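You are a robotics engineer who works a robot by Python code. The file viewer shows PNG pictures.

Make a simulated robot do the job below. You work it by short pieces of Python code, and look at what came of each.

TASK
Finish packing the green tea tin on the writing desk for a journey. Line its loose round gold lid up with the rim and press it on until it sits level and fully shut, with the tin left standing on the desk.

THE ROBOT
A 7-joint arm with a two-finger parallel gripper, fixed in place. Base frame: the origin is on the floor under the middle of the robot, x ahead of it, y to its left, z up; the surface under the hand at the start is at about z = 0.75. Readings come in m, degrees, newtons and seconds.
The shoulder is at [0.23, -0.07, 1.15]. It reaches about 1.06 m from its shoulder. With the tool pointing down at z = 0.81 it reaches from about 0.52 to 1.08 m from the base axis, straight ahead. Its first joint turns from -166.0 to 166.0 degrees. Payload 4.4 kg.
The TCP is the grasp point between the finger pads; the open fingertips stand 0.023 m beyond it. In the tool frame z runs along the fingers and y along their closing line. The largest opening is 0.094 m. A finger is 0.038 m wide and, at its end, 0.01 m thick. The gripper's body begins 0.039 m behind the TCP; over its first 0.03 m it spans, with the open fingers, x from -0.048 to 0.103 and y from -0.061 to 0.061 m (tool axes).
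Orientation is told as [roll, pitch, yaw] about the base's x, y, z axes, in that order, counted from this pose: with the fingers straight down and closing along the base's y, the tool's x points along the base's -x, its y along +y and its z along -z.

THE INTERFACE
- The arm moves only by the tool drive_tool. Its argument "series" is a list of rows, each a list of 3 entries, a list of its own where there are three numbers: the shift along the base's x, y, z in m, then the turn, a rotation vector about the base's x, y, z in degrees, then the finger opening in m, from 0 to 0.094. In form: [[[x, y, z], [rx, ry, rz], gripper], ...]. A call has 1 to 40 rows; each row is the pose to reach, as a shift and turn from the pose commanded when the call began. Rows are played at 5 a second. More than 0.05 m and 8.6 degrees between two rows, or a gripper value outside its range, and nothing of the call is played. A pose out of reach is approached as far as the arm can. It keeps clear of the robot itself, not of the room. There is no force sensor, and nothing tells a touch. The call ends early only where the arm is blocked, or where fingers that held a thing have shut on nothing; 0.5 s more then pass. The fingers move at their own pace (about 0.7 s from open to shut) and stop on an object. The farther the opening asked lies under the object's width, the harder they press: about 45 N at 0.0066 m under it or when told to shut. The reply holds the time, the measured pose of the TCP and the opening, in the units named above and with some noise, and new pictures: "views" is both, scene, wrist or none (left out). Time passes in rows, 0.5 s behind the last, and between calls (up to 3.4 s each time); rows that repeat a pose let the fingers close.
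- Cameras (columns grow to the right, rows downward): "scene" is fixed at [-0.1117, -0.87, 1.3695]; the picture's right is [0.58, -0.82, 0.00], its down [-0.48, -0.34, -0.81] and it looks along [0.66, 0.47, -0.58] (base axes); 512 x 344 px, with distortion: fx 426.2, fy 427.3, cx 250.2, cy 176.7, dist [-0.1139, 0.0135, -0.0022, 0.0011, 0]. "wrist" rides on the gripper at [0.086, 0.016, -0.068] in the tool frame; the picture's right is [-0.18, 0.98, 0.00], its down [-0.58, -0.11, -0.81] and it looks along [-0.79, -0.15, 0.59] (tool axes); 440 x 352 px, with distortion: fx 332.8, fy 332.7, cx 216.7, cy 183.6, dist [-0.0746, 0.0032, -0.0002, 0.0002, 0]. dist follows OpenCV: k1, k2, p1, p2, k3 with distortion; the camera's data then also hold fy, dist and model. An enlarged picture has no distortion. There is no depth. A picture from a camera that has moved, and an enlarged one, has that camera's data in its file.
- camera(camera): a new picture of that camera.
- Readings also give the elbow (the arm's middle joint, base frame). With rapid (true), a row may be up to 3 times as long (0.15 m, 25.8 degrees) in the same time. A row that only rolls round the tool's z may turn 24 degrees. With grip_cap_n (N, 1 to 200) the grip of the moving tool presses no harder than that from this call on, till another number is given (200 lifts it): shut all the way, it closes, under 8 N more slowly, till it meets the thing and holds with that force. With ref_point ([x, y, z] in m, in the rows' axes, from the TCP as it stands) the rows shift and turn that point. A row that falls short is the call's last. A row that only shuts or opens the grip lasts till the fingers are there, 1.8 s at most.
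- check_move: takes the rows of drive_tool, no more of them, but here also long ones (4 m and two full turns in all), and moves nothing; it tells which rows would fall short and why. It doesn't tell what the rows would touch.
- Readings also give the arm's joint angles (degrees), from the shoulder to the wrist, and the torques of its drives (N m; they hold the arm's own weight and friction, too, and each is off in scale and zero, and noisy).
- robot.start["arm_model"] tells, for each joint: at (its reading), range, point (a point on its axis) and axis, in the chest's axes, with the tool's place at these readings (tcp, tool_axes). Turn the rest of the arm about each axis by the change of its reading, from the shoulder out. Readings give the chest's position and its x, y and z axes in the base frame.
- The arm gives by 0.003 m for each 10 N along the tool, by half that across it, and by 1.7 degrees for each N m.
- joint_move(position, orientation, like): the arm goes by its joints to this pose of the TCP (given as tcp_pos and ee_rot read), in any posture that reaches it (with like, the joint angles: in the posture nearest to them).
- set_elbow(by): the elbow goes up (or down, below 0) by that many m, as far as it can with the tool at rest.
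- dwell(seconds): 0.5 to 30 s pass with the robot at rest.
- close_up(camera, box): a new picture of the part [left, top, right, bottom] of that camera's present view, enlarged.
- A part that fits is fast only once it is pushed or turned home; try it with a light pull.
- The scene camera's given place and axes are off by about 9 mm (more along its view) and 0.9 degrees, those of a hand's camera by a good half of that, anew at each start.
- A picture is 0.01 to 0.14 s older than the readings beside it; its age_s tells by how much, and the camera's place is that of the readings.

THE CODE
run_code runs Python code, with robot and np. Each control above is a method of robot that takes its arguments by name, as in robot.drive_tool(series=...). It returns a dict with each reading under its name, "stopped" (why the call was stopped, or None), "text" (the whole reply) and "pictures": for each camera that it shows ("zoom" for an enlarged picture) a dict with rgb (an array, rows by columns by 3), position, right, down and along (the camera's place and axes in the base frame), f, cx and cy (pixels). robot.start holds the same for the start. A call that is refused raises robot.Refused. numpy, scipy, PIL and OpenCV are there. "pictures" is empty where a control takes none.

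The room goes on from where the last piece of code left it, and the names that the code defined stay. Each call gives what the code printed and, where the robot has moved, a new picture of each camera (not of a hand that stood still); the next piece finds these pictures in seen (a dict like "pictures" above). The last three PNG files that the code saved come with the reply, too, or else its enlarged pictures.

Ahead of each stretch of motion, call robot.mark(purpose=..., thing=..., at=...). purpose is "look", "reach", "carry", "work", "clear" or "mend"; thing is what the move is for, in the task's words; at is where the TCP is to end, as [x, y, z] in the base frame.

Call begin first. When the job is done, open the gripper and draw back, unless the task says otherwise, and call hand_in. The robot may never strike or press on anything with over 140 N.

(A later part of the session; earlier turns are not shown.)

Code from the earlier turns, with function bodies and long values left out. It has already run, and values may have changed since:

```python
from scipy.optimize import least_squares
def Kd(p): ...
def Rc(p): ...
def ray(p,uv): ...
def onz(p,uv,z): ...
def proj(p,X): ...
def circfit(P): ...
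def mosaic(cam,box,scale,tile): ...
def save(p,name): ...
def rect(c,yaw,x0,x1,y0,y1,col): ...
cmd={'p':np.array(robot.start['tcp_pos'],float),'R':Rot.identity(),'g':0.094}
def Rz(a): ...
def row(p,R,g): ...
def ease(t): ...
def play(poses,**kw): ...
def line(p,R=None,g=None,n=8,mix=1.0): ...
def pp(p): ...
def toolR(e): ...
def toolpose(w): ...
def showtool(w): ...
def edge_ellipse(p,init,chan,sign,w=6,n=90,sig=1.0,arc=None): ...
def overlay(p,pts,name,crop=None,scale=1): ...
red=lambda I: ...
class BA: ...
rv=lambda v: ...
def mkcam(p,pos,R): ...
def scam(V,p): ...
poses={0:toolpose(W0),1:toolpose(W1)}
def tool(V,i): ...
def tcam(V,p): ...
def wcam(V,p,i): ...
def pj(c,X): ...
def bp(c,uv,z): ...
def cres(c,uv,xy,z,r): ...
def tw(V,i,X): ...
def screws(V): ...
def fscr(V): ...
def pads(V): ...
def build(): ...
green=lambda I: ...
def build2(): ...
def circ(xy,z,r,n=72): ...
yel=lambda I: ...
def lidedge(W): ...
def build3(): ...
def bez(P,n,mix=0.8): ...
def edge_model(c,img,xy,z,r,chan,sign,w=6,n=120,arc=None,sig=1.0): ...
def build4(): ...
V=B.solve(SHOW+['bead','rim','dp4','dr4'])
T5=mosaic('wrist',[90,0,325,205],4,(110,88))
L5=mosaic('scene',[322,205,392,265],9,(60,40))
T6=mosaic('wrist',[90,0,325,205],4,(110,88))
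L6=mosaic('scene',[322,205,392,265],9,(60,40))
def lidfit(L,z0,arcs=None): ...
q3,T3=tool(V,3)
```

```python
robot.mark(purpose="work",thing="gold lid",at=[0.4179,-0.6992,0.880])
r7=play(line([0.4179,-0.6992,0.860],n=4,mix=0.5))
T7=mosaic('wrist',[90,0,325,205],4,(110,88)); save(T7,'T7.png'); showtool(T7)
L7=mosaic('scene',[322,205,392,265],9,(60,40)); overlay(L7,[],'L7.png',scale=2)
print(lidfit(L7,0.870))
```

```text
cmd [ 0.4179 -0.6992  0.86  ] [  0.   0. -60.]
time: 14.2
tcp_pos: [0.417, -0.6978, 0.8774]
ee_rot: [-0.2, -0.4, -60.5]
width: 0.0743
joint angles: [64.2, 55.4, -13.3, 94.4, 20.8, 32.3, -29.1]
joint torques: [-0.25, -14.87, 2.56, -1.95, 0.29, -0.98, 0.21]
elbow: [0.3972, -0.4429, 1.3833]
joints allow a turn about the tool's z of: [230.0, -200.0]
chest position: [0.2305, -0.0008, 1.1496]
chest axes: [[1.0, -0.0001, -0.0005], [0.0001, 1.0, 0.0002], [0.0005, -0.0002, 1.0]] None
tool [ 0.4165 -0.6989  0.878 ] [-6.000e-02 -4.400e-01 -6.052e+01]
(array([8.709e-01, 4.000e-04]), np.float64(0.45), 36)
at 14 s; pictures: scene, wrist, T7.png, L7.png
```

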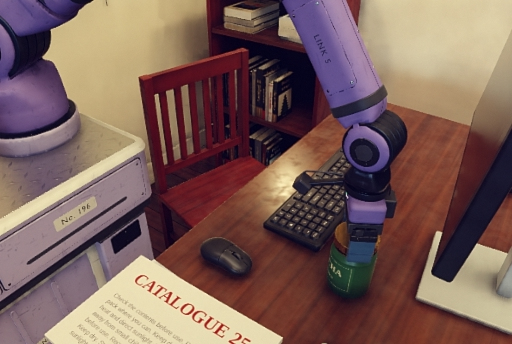

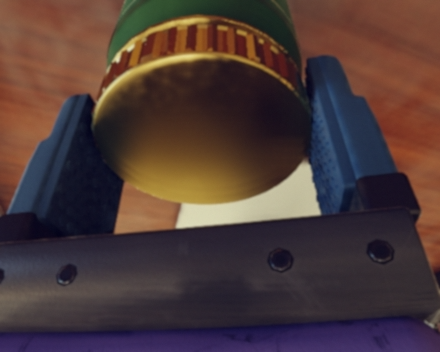

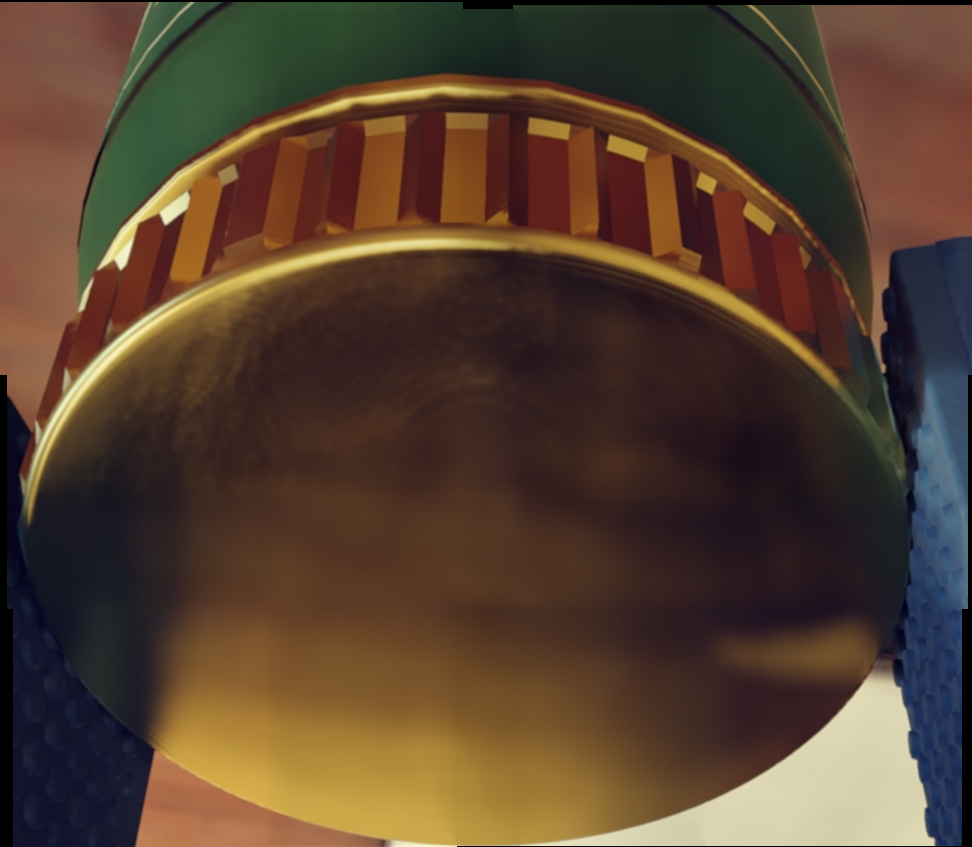

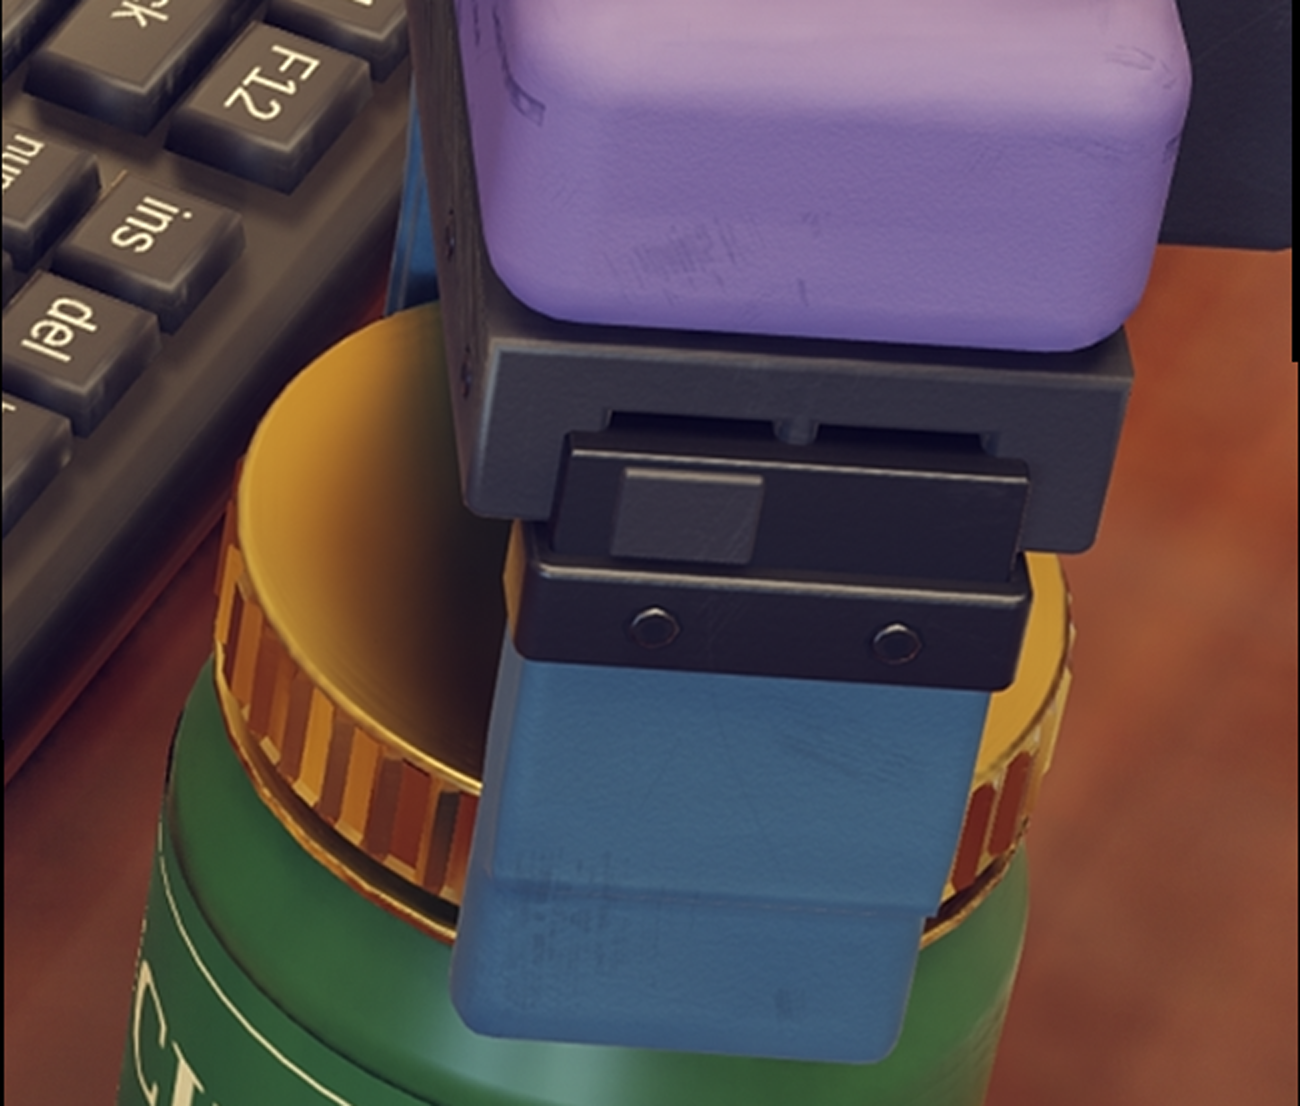

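```python
G7=mosaic('scene',[305,190,410,305],6,(85,57))
robot.mark(purpose="work",thing="gold lid",at=[0.4179,-0.6992,0.883])
r8=play(line([0.4179,-0.6992,0.8825],n=6,mix=0.8))
T8=mosaic('wrist',[90,0,325,205],4,(110,88)); save(T8,'T8.png'); showtool(T8)
L8=mosaic('scene',[322,205,392,265],9,(60,40)); overlay(L8,[],'L8.png',scale=2)
G8=mosaic('scene',[305,190,410,305],6,(85,57)); save(np.hstack([G7['rgb'],G8['rgb']]),'G78.png')
print(lidfit(L8,0.875))
```

```text
cmd [ 0.4179 -0.6992  0.8825] [  0.   0. -60.]
time: 15.8
tcp_pos: [0.4178, -0.6978, 0.8822]
ee_rot: [0.0, 0.2, -60.0]
width: 0.074
joint angles: [64.0, 54.7, -13.6, 94.6, 20.2, 33.1, -29.2]
joint torques: [0.58, -40.08, -2.4, -8.64, 0.1, -0.26, 0.34]
elbow: [0.3981, -0.4338, 1.3877]
joints allow a turn about the tool's z of: [230.0, -200.0]
chest position: [0.2311, -0.0017, 1.1493]
chest axes: [[1.0, 0.0, -0.0011], [0.0, 1.0, 0.0015], [0.0011, -0.0015, 1.0]] None
tool [ 0.4165 -0.699   0.883 ] [ -0.19   0.4  -59.93]
(array([ 0.8766, -0.0009]), np.float64(0.65), 23)
at 16 s; pictures: scene, wrist, T8.png, L8.png, G78.png
```

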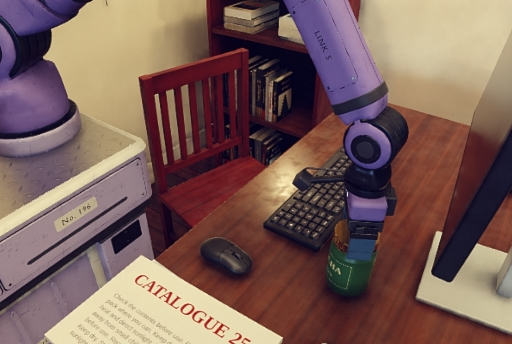

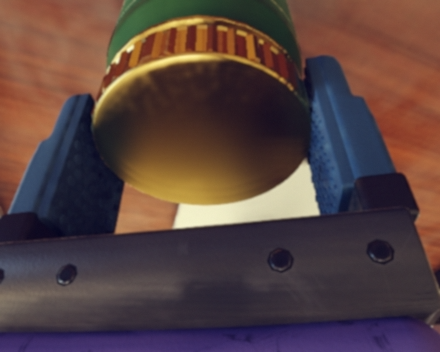

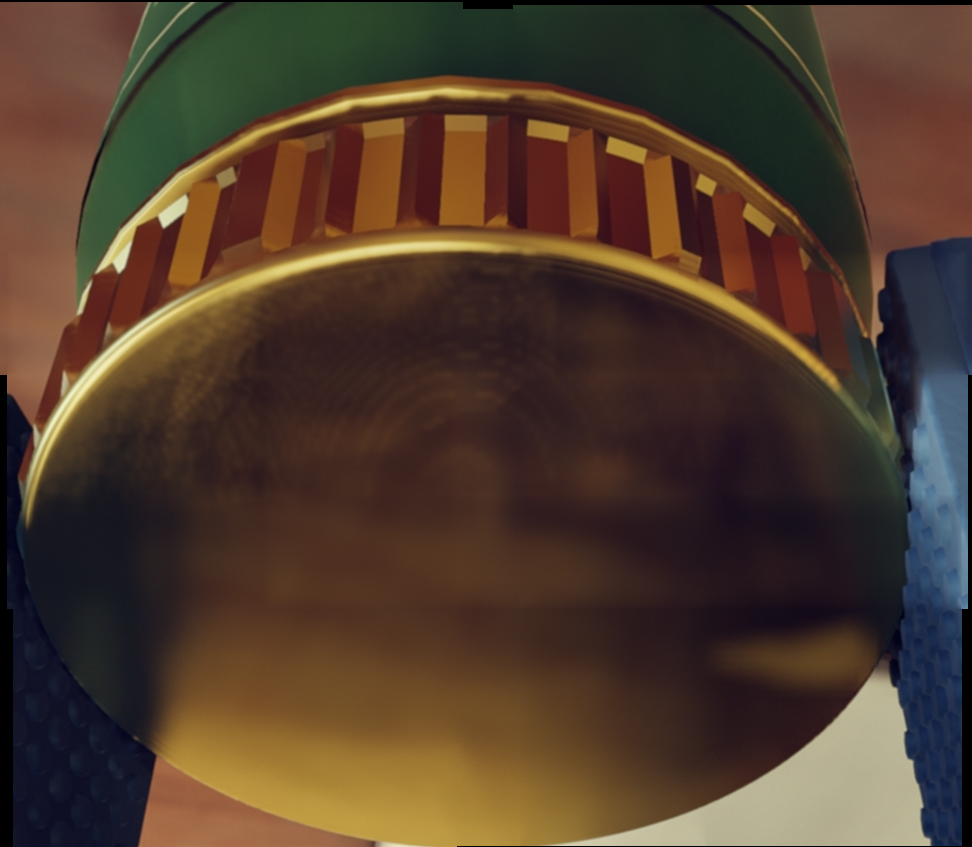

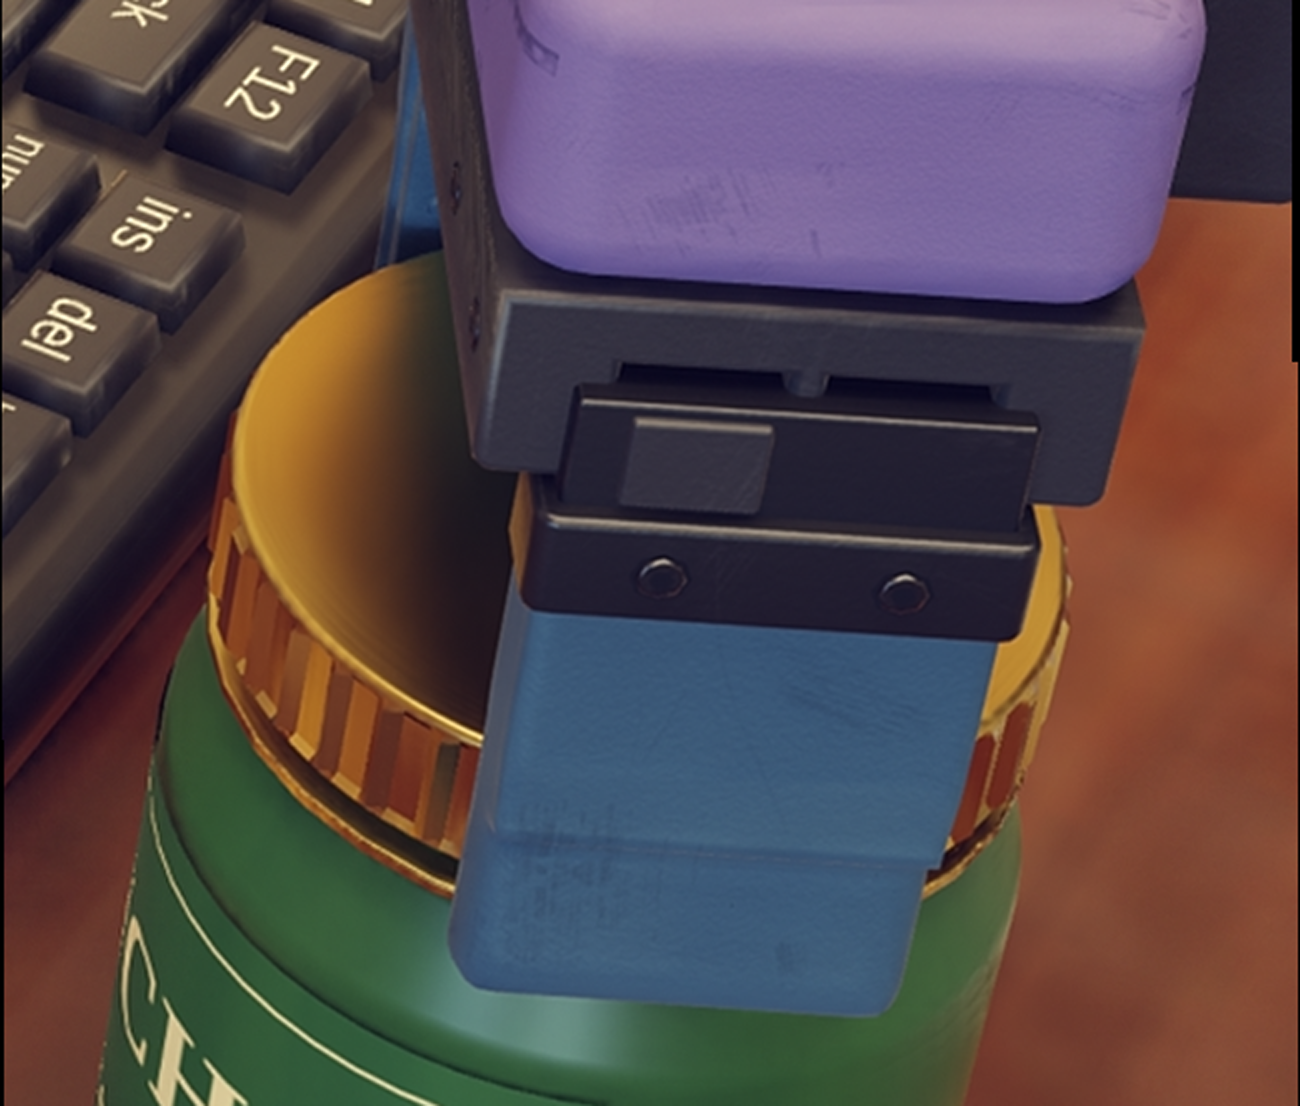

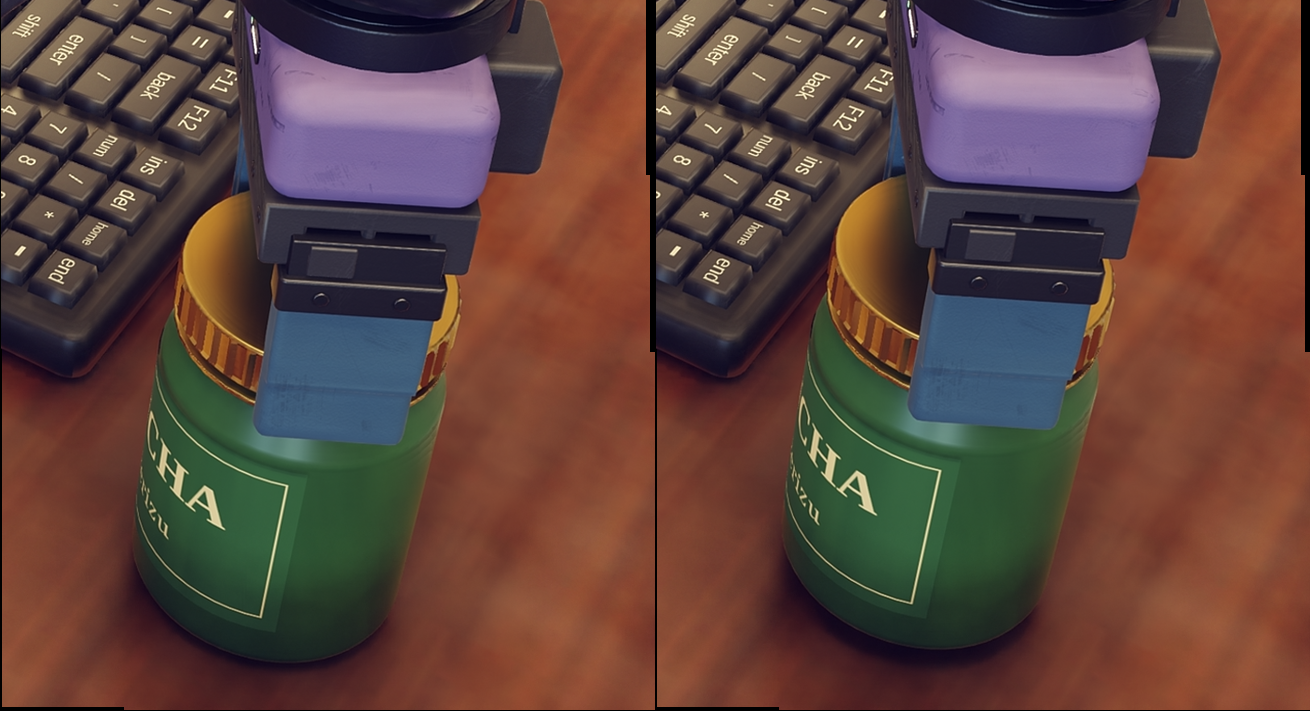

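```python
rg=lambda I:(I[...,0]-I[...,1])/(I[...,0]+I[...,1]+20)
for n,T,zl,zb in (('5',T5,0.0127,0.0344),('6',T6,0.0125,0.0324),('7',T7,0.0078,0.0281),('8',T8,0.0076,0.0279)):
    c=tcam(V,T)
    a=edge_model(c,T,[-0.0012,0],zl,V['lidtop'][1],green,-1,w=9,n=180,arc=lambda q:q[1]<430 and q[0]<800)
    b=edge_model(c,T,[-0.0012,0],zl,V['lidtop'][1],lambda I:I[...,2],1,w=9,n=180,arc=lambda q:q[1]>690 and q[0]>180)
    e=edge_model(c,T,[-0.0012,0],zb,V['bead'][1],rg,-1,w=9,n=180,arc=lambda q:q[1]<230)
    s=least_squares(lambda x:np.r_[cres(c,np.r_[a,b],x[:2],x[2],V['lidtop'][1]),cres(c,e,x[:2],x[3],V['bead'][1])],[-0.0012,0,zl,zb],x_scale=1e-3,loss='soft_l1')
    print(n,s.x.round(4),'lid top to bead',round(s.x[3]-s.x[2],4),s.fun.std().round(2),len(a),len(b),len(e))
print('rim to bead',V['rim'][0]-V['bead'][0])
```

```text
5 [-0.0007  0.0001  0.0122  0.0333] lid top to bead 0.0211 2.51 48 60 56
6 [-0.001   0.0001  0.0126  0.0319] lid top to bead 0.0193 2.91 49 61 53
7 [-0.0008  0.0001  0.0075  0.0278] lid top to bead 0.0203 2.31 33 48 47
8 [-0.0006  0.0001  0.007   0.0272] lid top to bead 0.0201 2.47 33 47 47
rim to bead 0.016437867637398407
at 16 s; pictures: none, as the robot has not moved
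```

```python
def sub(c,o,r):
    R=rv([r[0],r[1],0]); return mkcam(c,R.T@(c['position']-o),c['R']@R)
T8b=mosaic('wrist',[85,0,330,215],4,(110,88))
def tiltfit(T,L,zl,zb,zw,dxy=(0,0),name=None):
    c=tcam(V,T); cs=scam(V,L); q,TT=toolpose(T)
    a=edge_model(c,T,[-0.001,0],zl,V['lidtop'][1],green,-1,w=9,n=180,arc=lambda q:q[1]<430 and q[0]<800)
    b=edge_model(c,T,[-0.001,0],zl,V['lidtop'][1],lambda I:I[...,2],1,w=9,n=180,arc=lambda q:q[1]>690 and q[0]>200)
    e=edge_model(c,T,[-0.001,0],zb,V['bead'][1],rg,-1,w=9,n=180,arc=lambda q:q[1]<230)
    xy=V['tin']+dxy
    la=edge_model(cs,L,xy,zw,V['lidtop'][1],red,-1,w=7,n=180,arc=lambda q:(q[0]<185 and q[1]<215) or (q[0]>525 and 275<q[1]<305))
    lb=edge_model(cs,L,xy,zw,V['lidtop'][1],green,-1,w=6,n=180,arc=lambda q:(170<q[0]<230 and q[1]>300))
    be=edge_model(cs,L,xy,zw-(zb-zl),V['bead'][1],rg,-1,w=6,n=180,arc=lambda q:(q[0]<220 and q[1]>335) or (468<q[0] and q[1]>415))
    def f(x):
        Tw=rv(x[13:16])@TT; ct=mkcam(cs,Tw.T@(cs['position']-q-x[10:13]),cs['R']@Tw)
        return np.r_[cres(sub(c,x[0:3],x[3:5]),np.r_[a,b],[0,0],0,V['lidtop'][1])/2,cres(sub(c,x[5:8],x[8:10]),e,[0,0],0,V['bead'][1])/2,
                     cres(sub(ct,x[0:3],x[3:5]),np.r_[la,lb],[0,0],0,V['lidtop'][1]),cres(sub(ct,x[5:8],x[8:10]),be,[0,0],0,V['bead'][1]),x[10:13]/0.0007,x[13:16]/0.002,(x[0:2]-x[5:7])/0.0004]
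    s=least_squares(f,[-0.001,0,zl,0,0,-0.001,0,zb,0,0,0,0,0,0,0,0],x_scale=1e-3,loss='soft_l1'); x=s.x
    print(name,'lid',x[:3].round(4),np.degrees(x[3:5]).round(2),'bead',x[5:8].round(4),np.degrees(x[8:10]).round(2),'dz',round(x[7]-x[2],4),'rel tilt',np.degrees(x[3:5]-x[8:10]).round(2),s.fun.std().round(2))
tiltfit(T5,L5,0.0124,0.0337,0.872,name=5)
tiltfit(T6,L6,0.0126,0.032,0.8708,name=6)
tiltfit(T7,L7,0.0077,0.028,0.8709,name=7)
tiltfit(T8b,L8,0.0073,0.0277,0.8766,(-0.0003,0.0009),name=8)
```

```text
5 lid [-0.0007  0.0002  0.0121] [-0.03  0.3 ] bead [-0.0004  0.0001  0.0324] [ 0.08 -0.18] dz 0.0203 rel tilt [-0.11  0.48] 1.03
6 lid [-0.0011  0.0001  0.0127] [-0.01 -0.17] bead [-0.0011  0.0001  0.0325] [-0.28  0.74] dz 0.0198 rel tilt [ 0.26 -0.91] 1.12
7 lid [-0.0004  0.0003  0.007 ] [0.1 0.5] bead [ 0.     -0.0001  0.0268] [0.45 1.23] dz 0.0198 rel tilt [-0.35 -0.73] 1.07
8 lid [-0.0003  0.0004  0.0065] [0.28 0.5 ] bead [ 0.     -0.0002  0.0264] [1.08 0.89] dz 0.0198 rel tilt [-0.8  -0.39] 0.87
at 16 s; pictures: 250_zoom.png, 251_zoom.png, 252_zoom.png
```

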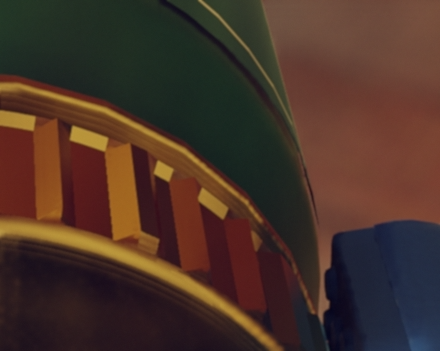

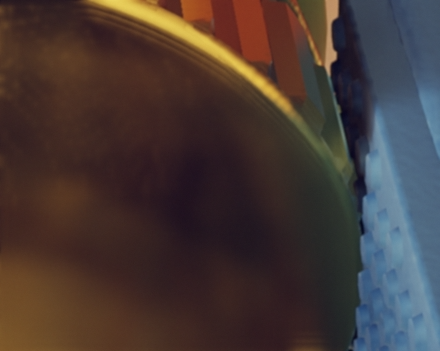

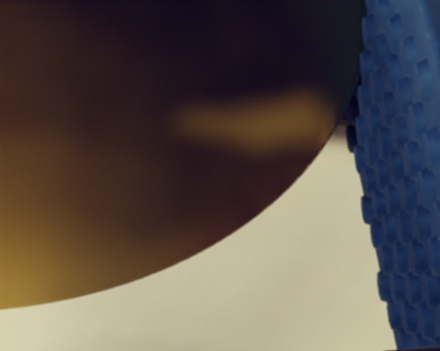

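```python
robot.mark(purpose="carry",thing="green tea tin",at=[0.4179,-0.6992,0.8765])
r9=play(line([0.4179,-0.6992,0.8755],n=4))
end=np.array([0.388,-0.647,0.975])
robot.mark(purpose="clear",thing="green tea tin",at=end.tolist())
a=cmd['p'].copy()
path=bez([a,a+[0,0,0.06],a+[-0.005,0.009,0.08],end],8)
r10=play([(a,cmd['R'],0.094)]+[(p,cmd['R'],0.094) for p in path])
T10=mosaic('wrist',[140,0,300,170],6,(73,58)); save(T10,'T10.png'); showtool(T10)
D10=mosaic('scene',[195,165,395,305],6,(85,57)); save(D10,'D10.png')
L10=mosaic('scene',[322,205,392,265],9,(60,40)); overlay(L10,[],'L10.png',scale=2)
print(lidfit(L10,0.8708))
```

```text
cmd [ 0.4179 -0.6992  0.8755] [  0.   0. -60.]
time: 17.0
tcp_pos: [0.4174, -0.6968, 0.8766]
ee_rot: [0.0, 0.1, -59.8]
width: 0.074
joint angles: [64.2, 55.2, -13.3, 94.5, 20.4, 32.7, -29.4]
joint torques: [0.24, -37.68, -2.09, -8.06, 0.06, -0.52, 0.35]
elbow: [0.3967, -0.44, 1.3835]
joints allow a turn about the tool's z of: [230.0, -200.0]
chest position: [0.231, -0.0015, 1.1494]
chest axes: [[1.0, 0.0, -0.001], [0.0, 1.0, 0.0013], [0.001, -0.0013, 1.0]] None
cmd [ 0.388 -0.647  0.975] [  0.   0. -60.]
time: 19.4
tcp_pos: [0.3856, -0.6449, 0.9769]
ee_rot: [-0.2, 0.0, -60.0]
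width: 0.0938
joint angles: [63.1, 41.4, -15.6, 106.6, 18.0, 34.5, -30.1]
joint torques: [0.71, -34.01, -1.84, -8.51, 0.06, -0.23, 0.31]
elbow: [0.3737, -0.3776, 1.4732]
joints allow a turn about the tool's z of: [240.0, -210.0]
chest position: [0.231, -0.0014, 1.1494]
chest axes: [[1.0, 0.0, -0.001], [0.0, 1.0, 0.0012], [0.001, -0.0012, 1.0]] None
tool [ 0.3858 -0.6455  0.9763] [ -0.15   0.26 -59.95]
(array([ 0.871 , -0.0013]), np.float64(2.71), 21)
at 19 s; pictures: scene, wrist, T10.png, D10.png, L10.png
```

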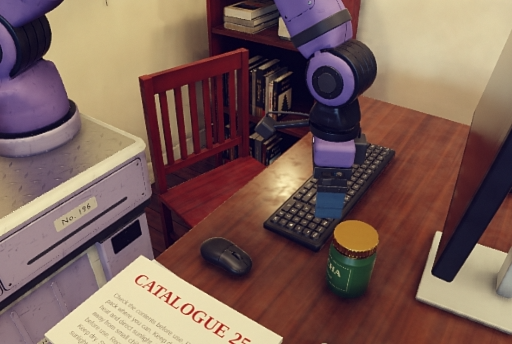

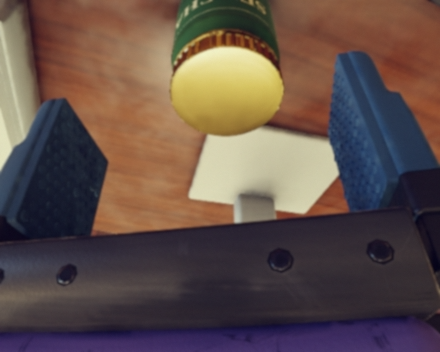

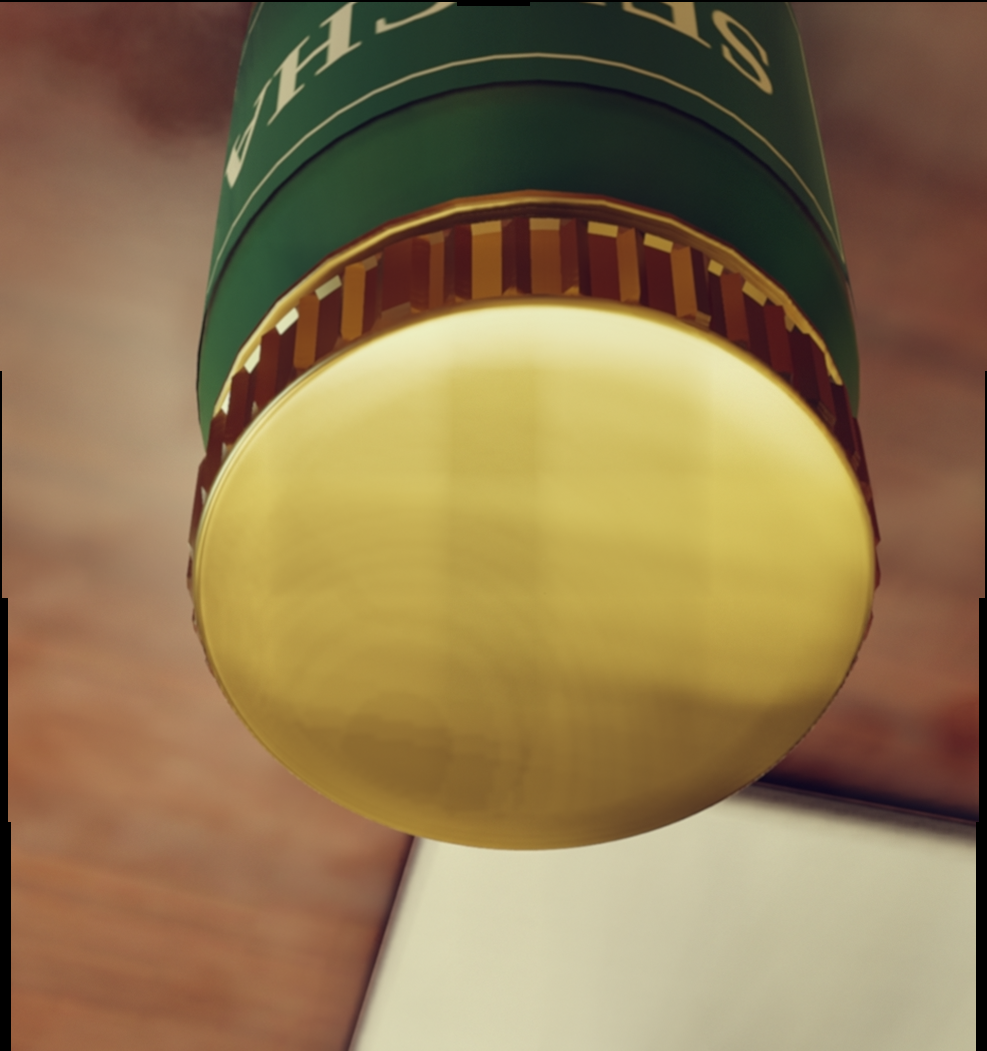

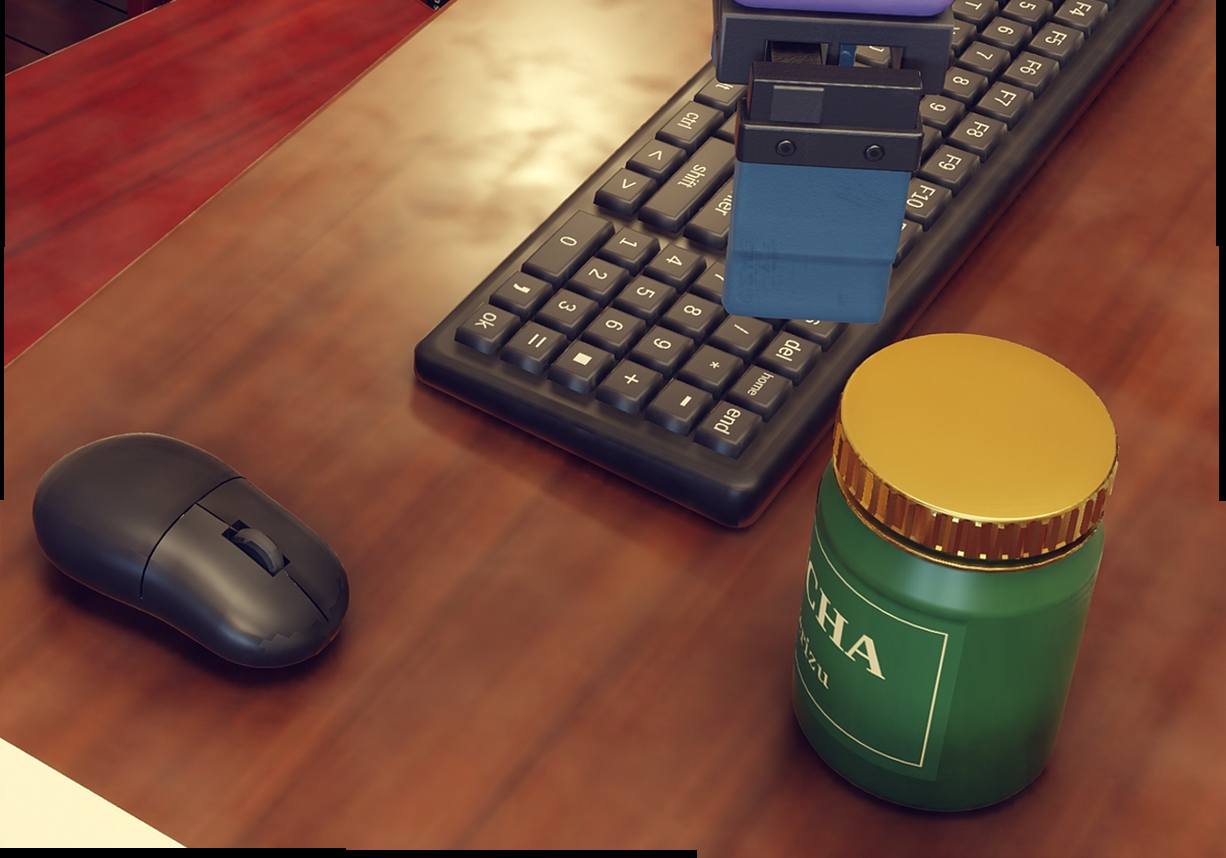

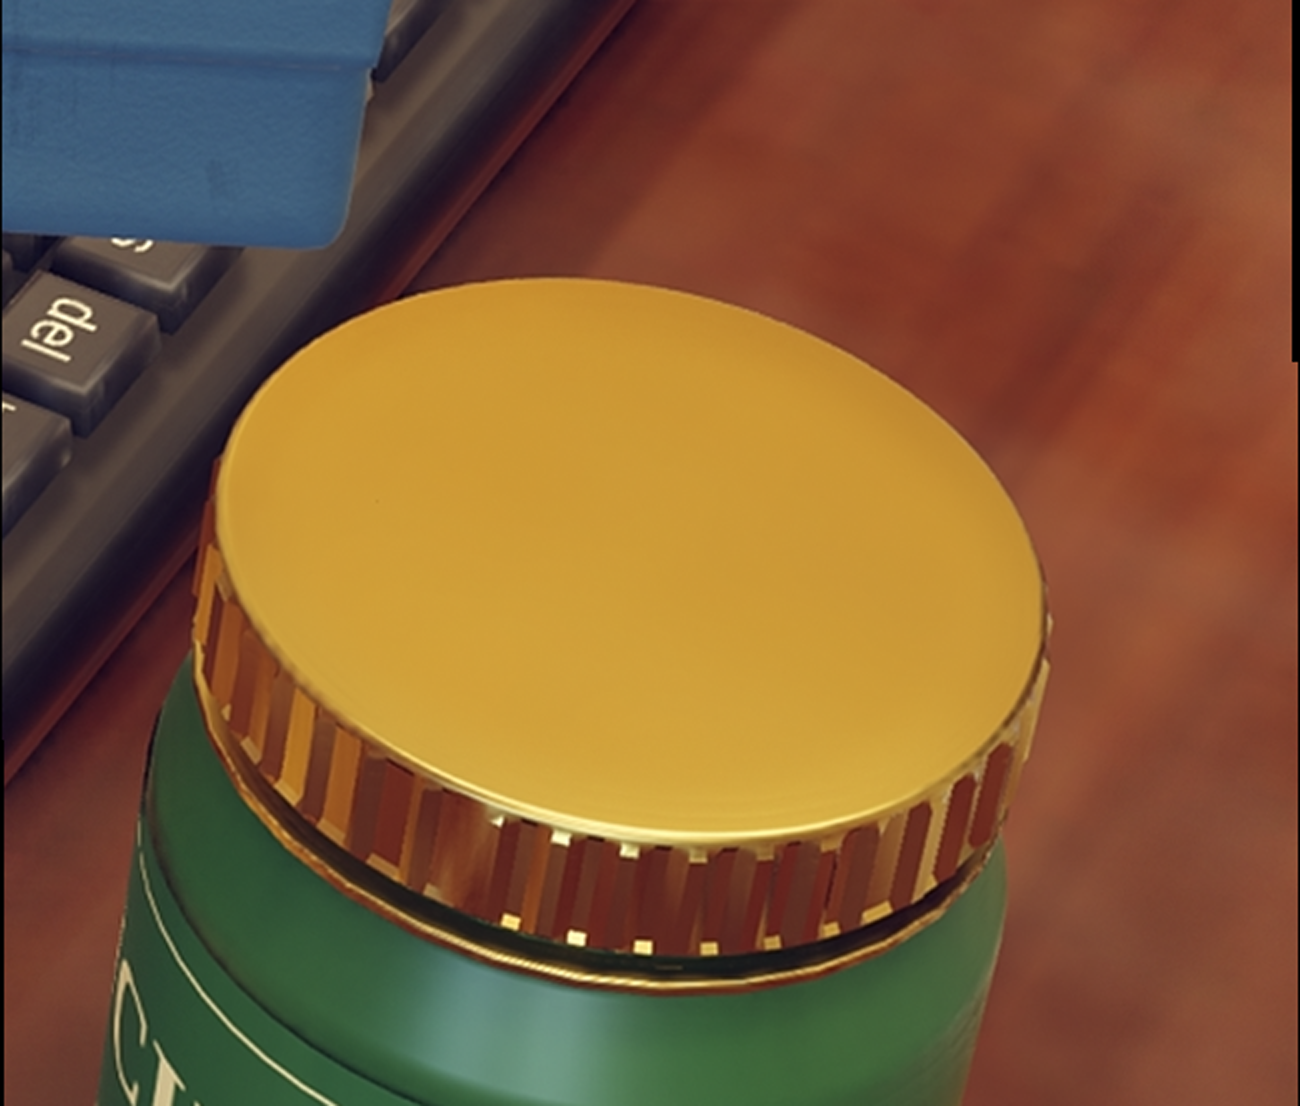

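```python
poses[10]=toolpose(T10); V['dp10']=np.array([0.0003,0.0003,0]);V['dr10']=np.zeros(3)
cs=scam(V,L10); cw=wcam(V,T10,10)
la=edge_ellipse(L10,np.array([(217,500),(320,332),(560,279),(860,358),(1046,620),(960,782),(700,842),(400,757)])/2,green,-1,w=4)
wa=edge_ellipse(T10,[(195,570),(290,378),(535,297),(780,375),(875,570),(780,765),(530,850),(300,778)],yel,-1,w=8)
xy=V['tin']+[-0.0005,0.0015]
be=edge_model(cs,L10,xy,*V['bead'],rg,-1,w=6,n=180,arc=lambda q:(q[0]<220 and q[1]>335) or q[1]>425)
we=edge_model(cw,T10,xy,*V['bead'],rg,-1,w=14,n=180,arc=lambda q:q[1]<370)
def f(x):
    c2=mkcam(cw,cw['position']+x[8:11],cw['R'])
    return np.r_[cres(sub(cs,x[:3],x[3:5]),la,[0,0],0,V['lidtop'][1]),cres(sub(c2,x[:3],x[3:5]),wa,[0,0],0,V['lidtop'][1])/2,cres(cs,be,x[5:7],x[7],V['bead'][1]),cres(c2,we,x[5:7],x[7],V['bead'][1])/2,x[8:11]/0.0007,(x[7]-V['bead'][0])/0.00005]
s=least_squares(f,[*xy,0.8708,0,0,*xy,0.8514,0,0,0],x_scale=1e-3,loss='soft_l1');x=s.x
print('lid',x[:3].round(4),'tilt',np.degrees(x[3:5]).round(2),'bead',x[5:8].round(4),'cam',x[8:].round(4),s.fun.std(),'over rim',x[2]-V['rim'][0],'tin shift',x[5:7]-V['tin'])
```

```text
lid [ 0.4181 -0.6978  0.8694] tilt [-0.41 -0.52] bead [ 0.4168 -0.6987  0.8514] cam [ 0.0011 -0.0004  0.0011] 2.8808902902355134 over rim 0.0016336584450887814 tin shift [-0.00046195  0.00129103]
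at 19 s; pictures: none, as the robot has not moved
```

```python
init=[(195,570),(290,378),(535,297),(780,375),(875,570),(780,765),(530,850),(300,778)]
wa=np.r_[edge_ellipse(T10,init,green,-1,w=7,arc=lambda q:q[1]<480),edge_ellipse(T10,init,lambda I:I[...,2],1,w=7,arc=lambda q:q[1]>790)]
for it in range(2):
    s=least_squares(lambda x:np.r_[f(x),(x[:2]-x[5:7])/0.0003],[*xy,0.8708,0,0,*xy,0.8514,0,0,0],x_scale=1e-3,loss='cauchy');x=s.x
print('lid',x[:3].round(4),'tilt',np.degrees(x[3:5]).round(2),'bead',x[5:8].round(4),'median res',np.median(abs(s.fun)).round(2),'over rim',round(x[2]-V['rim'][0],4))
```

```text
lid [ 0.4167 -0.6984  0.8709] tilt [-0.4  -0.32] bead [ 0.4148 -0.6991  0.8533] median res 0.36 over rim 0.0031
at 19 s; pictures: none, as the robot has not moved
```

Request:
hand_in()

```text
Handed in.
```

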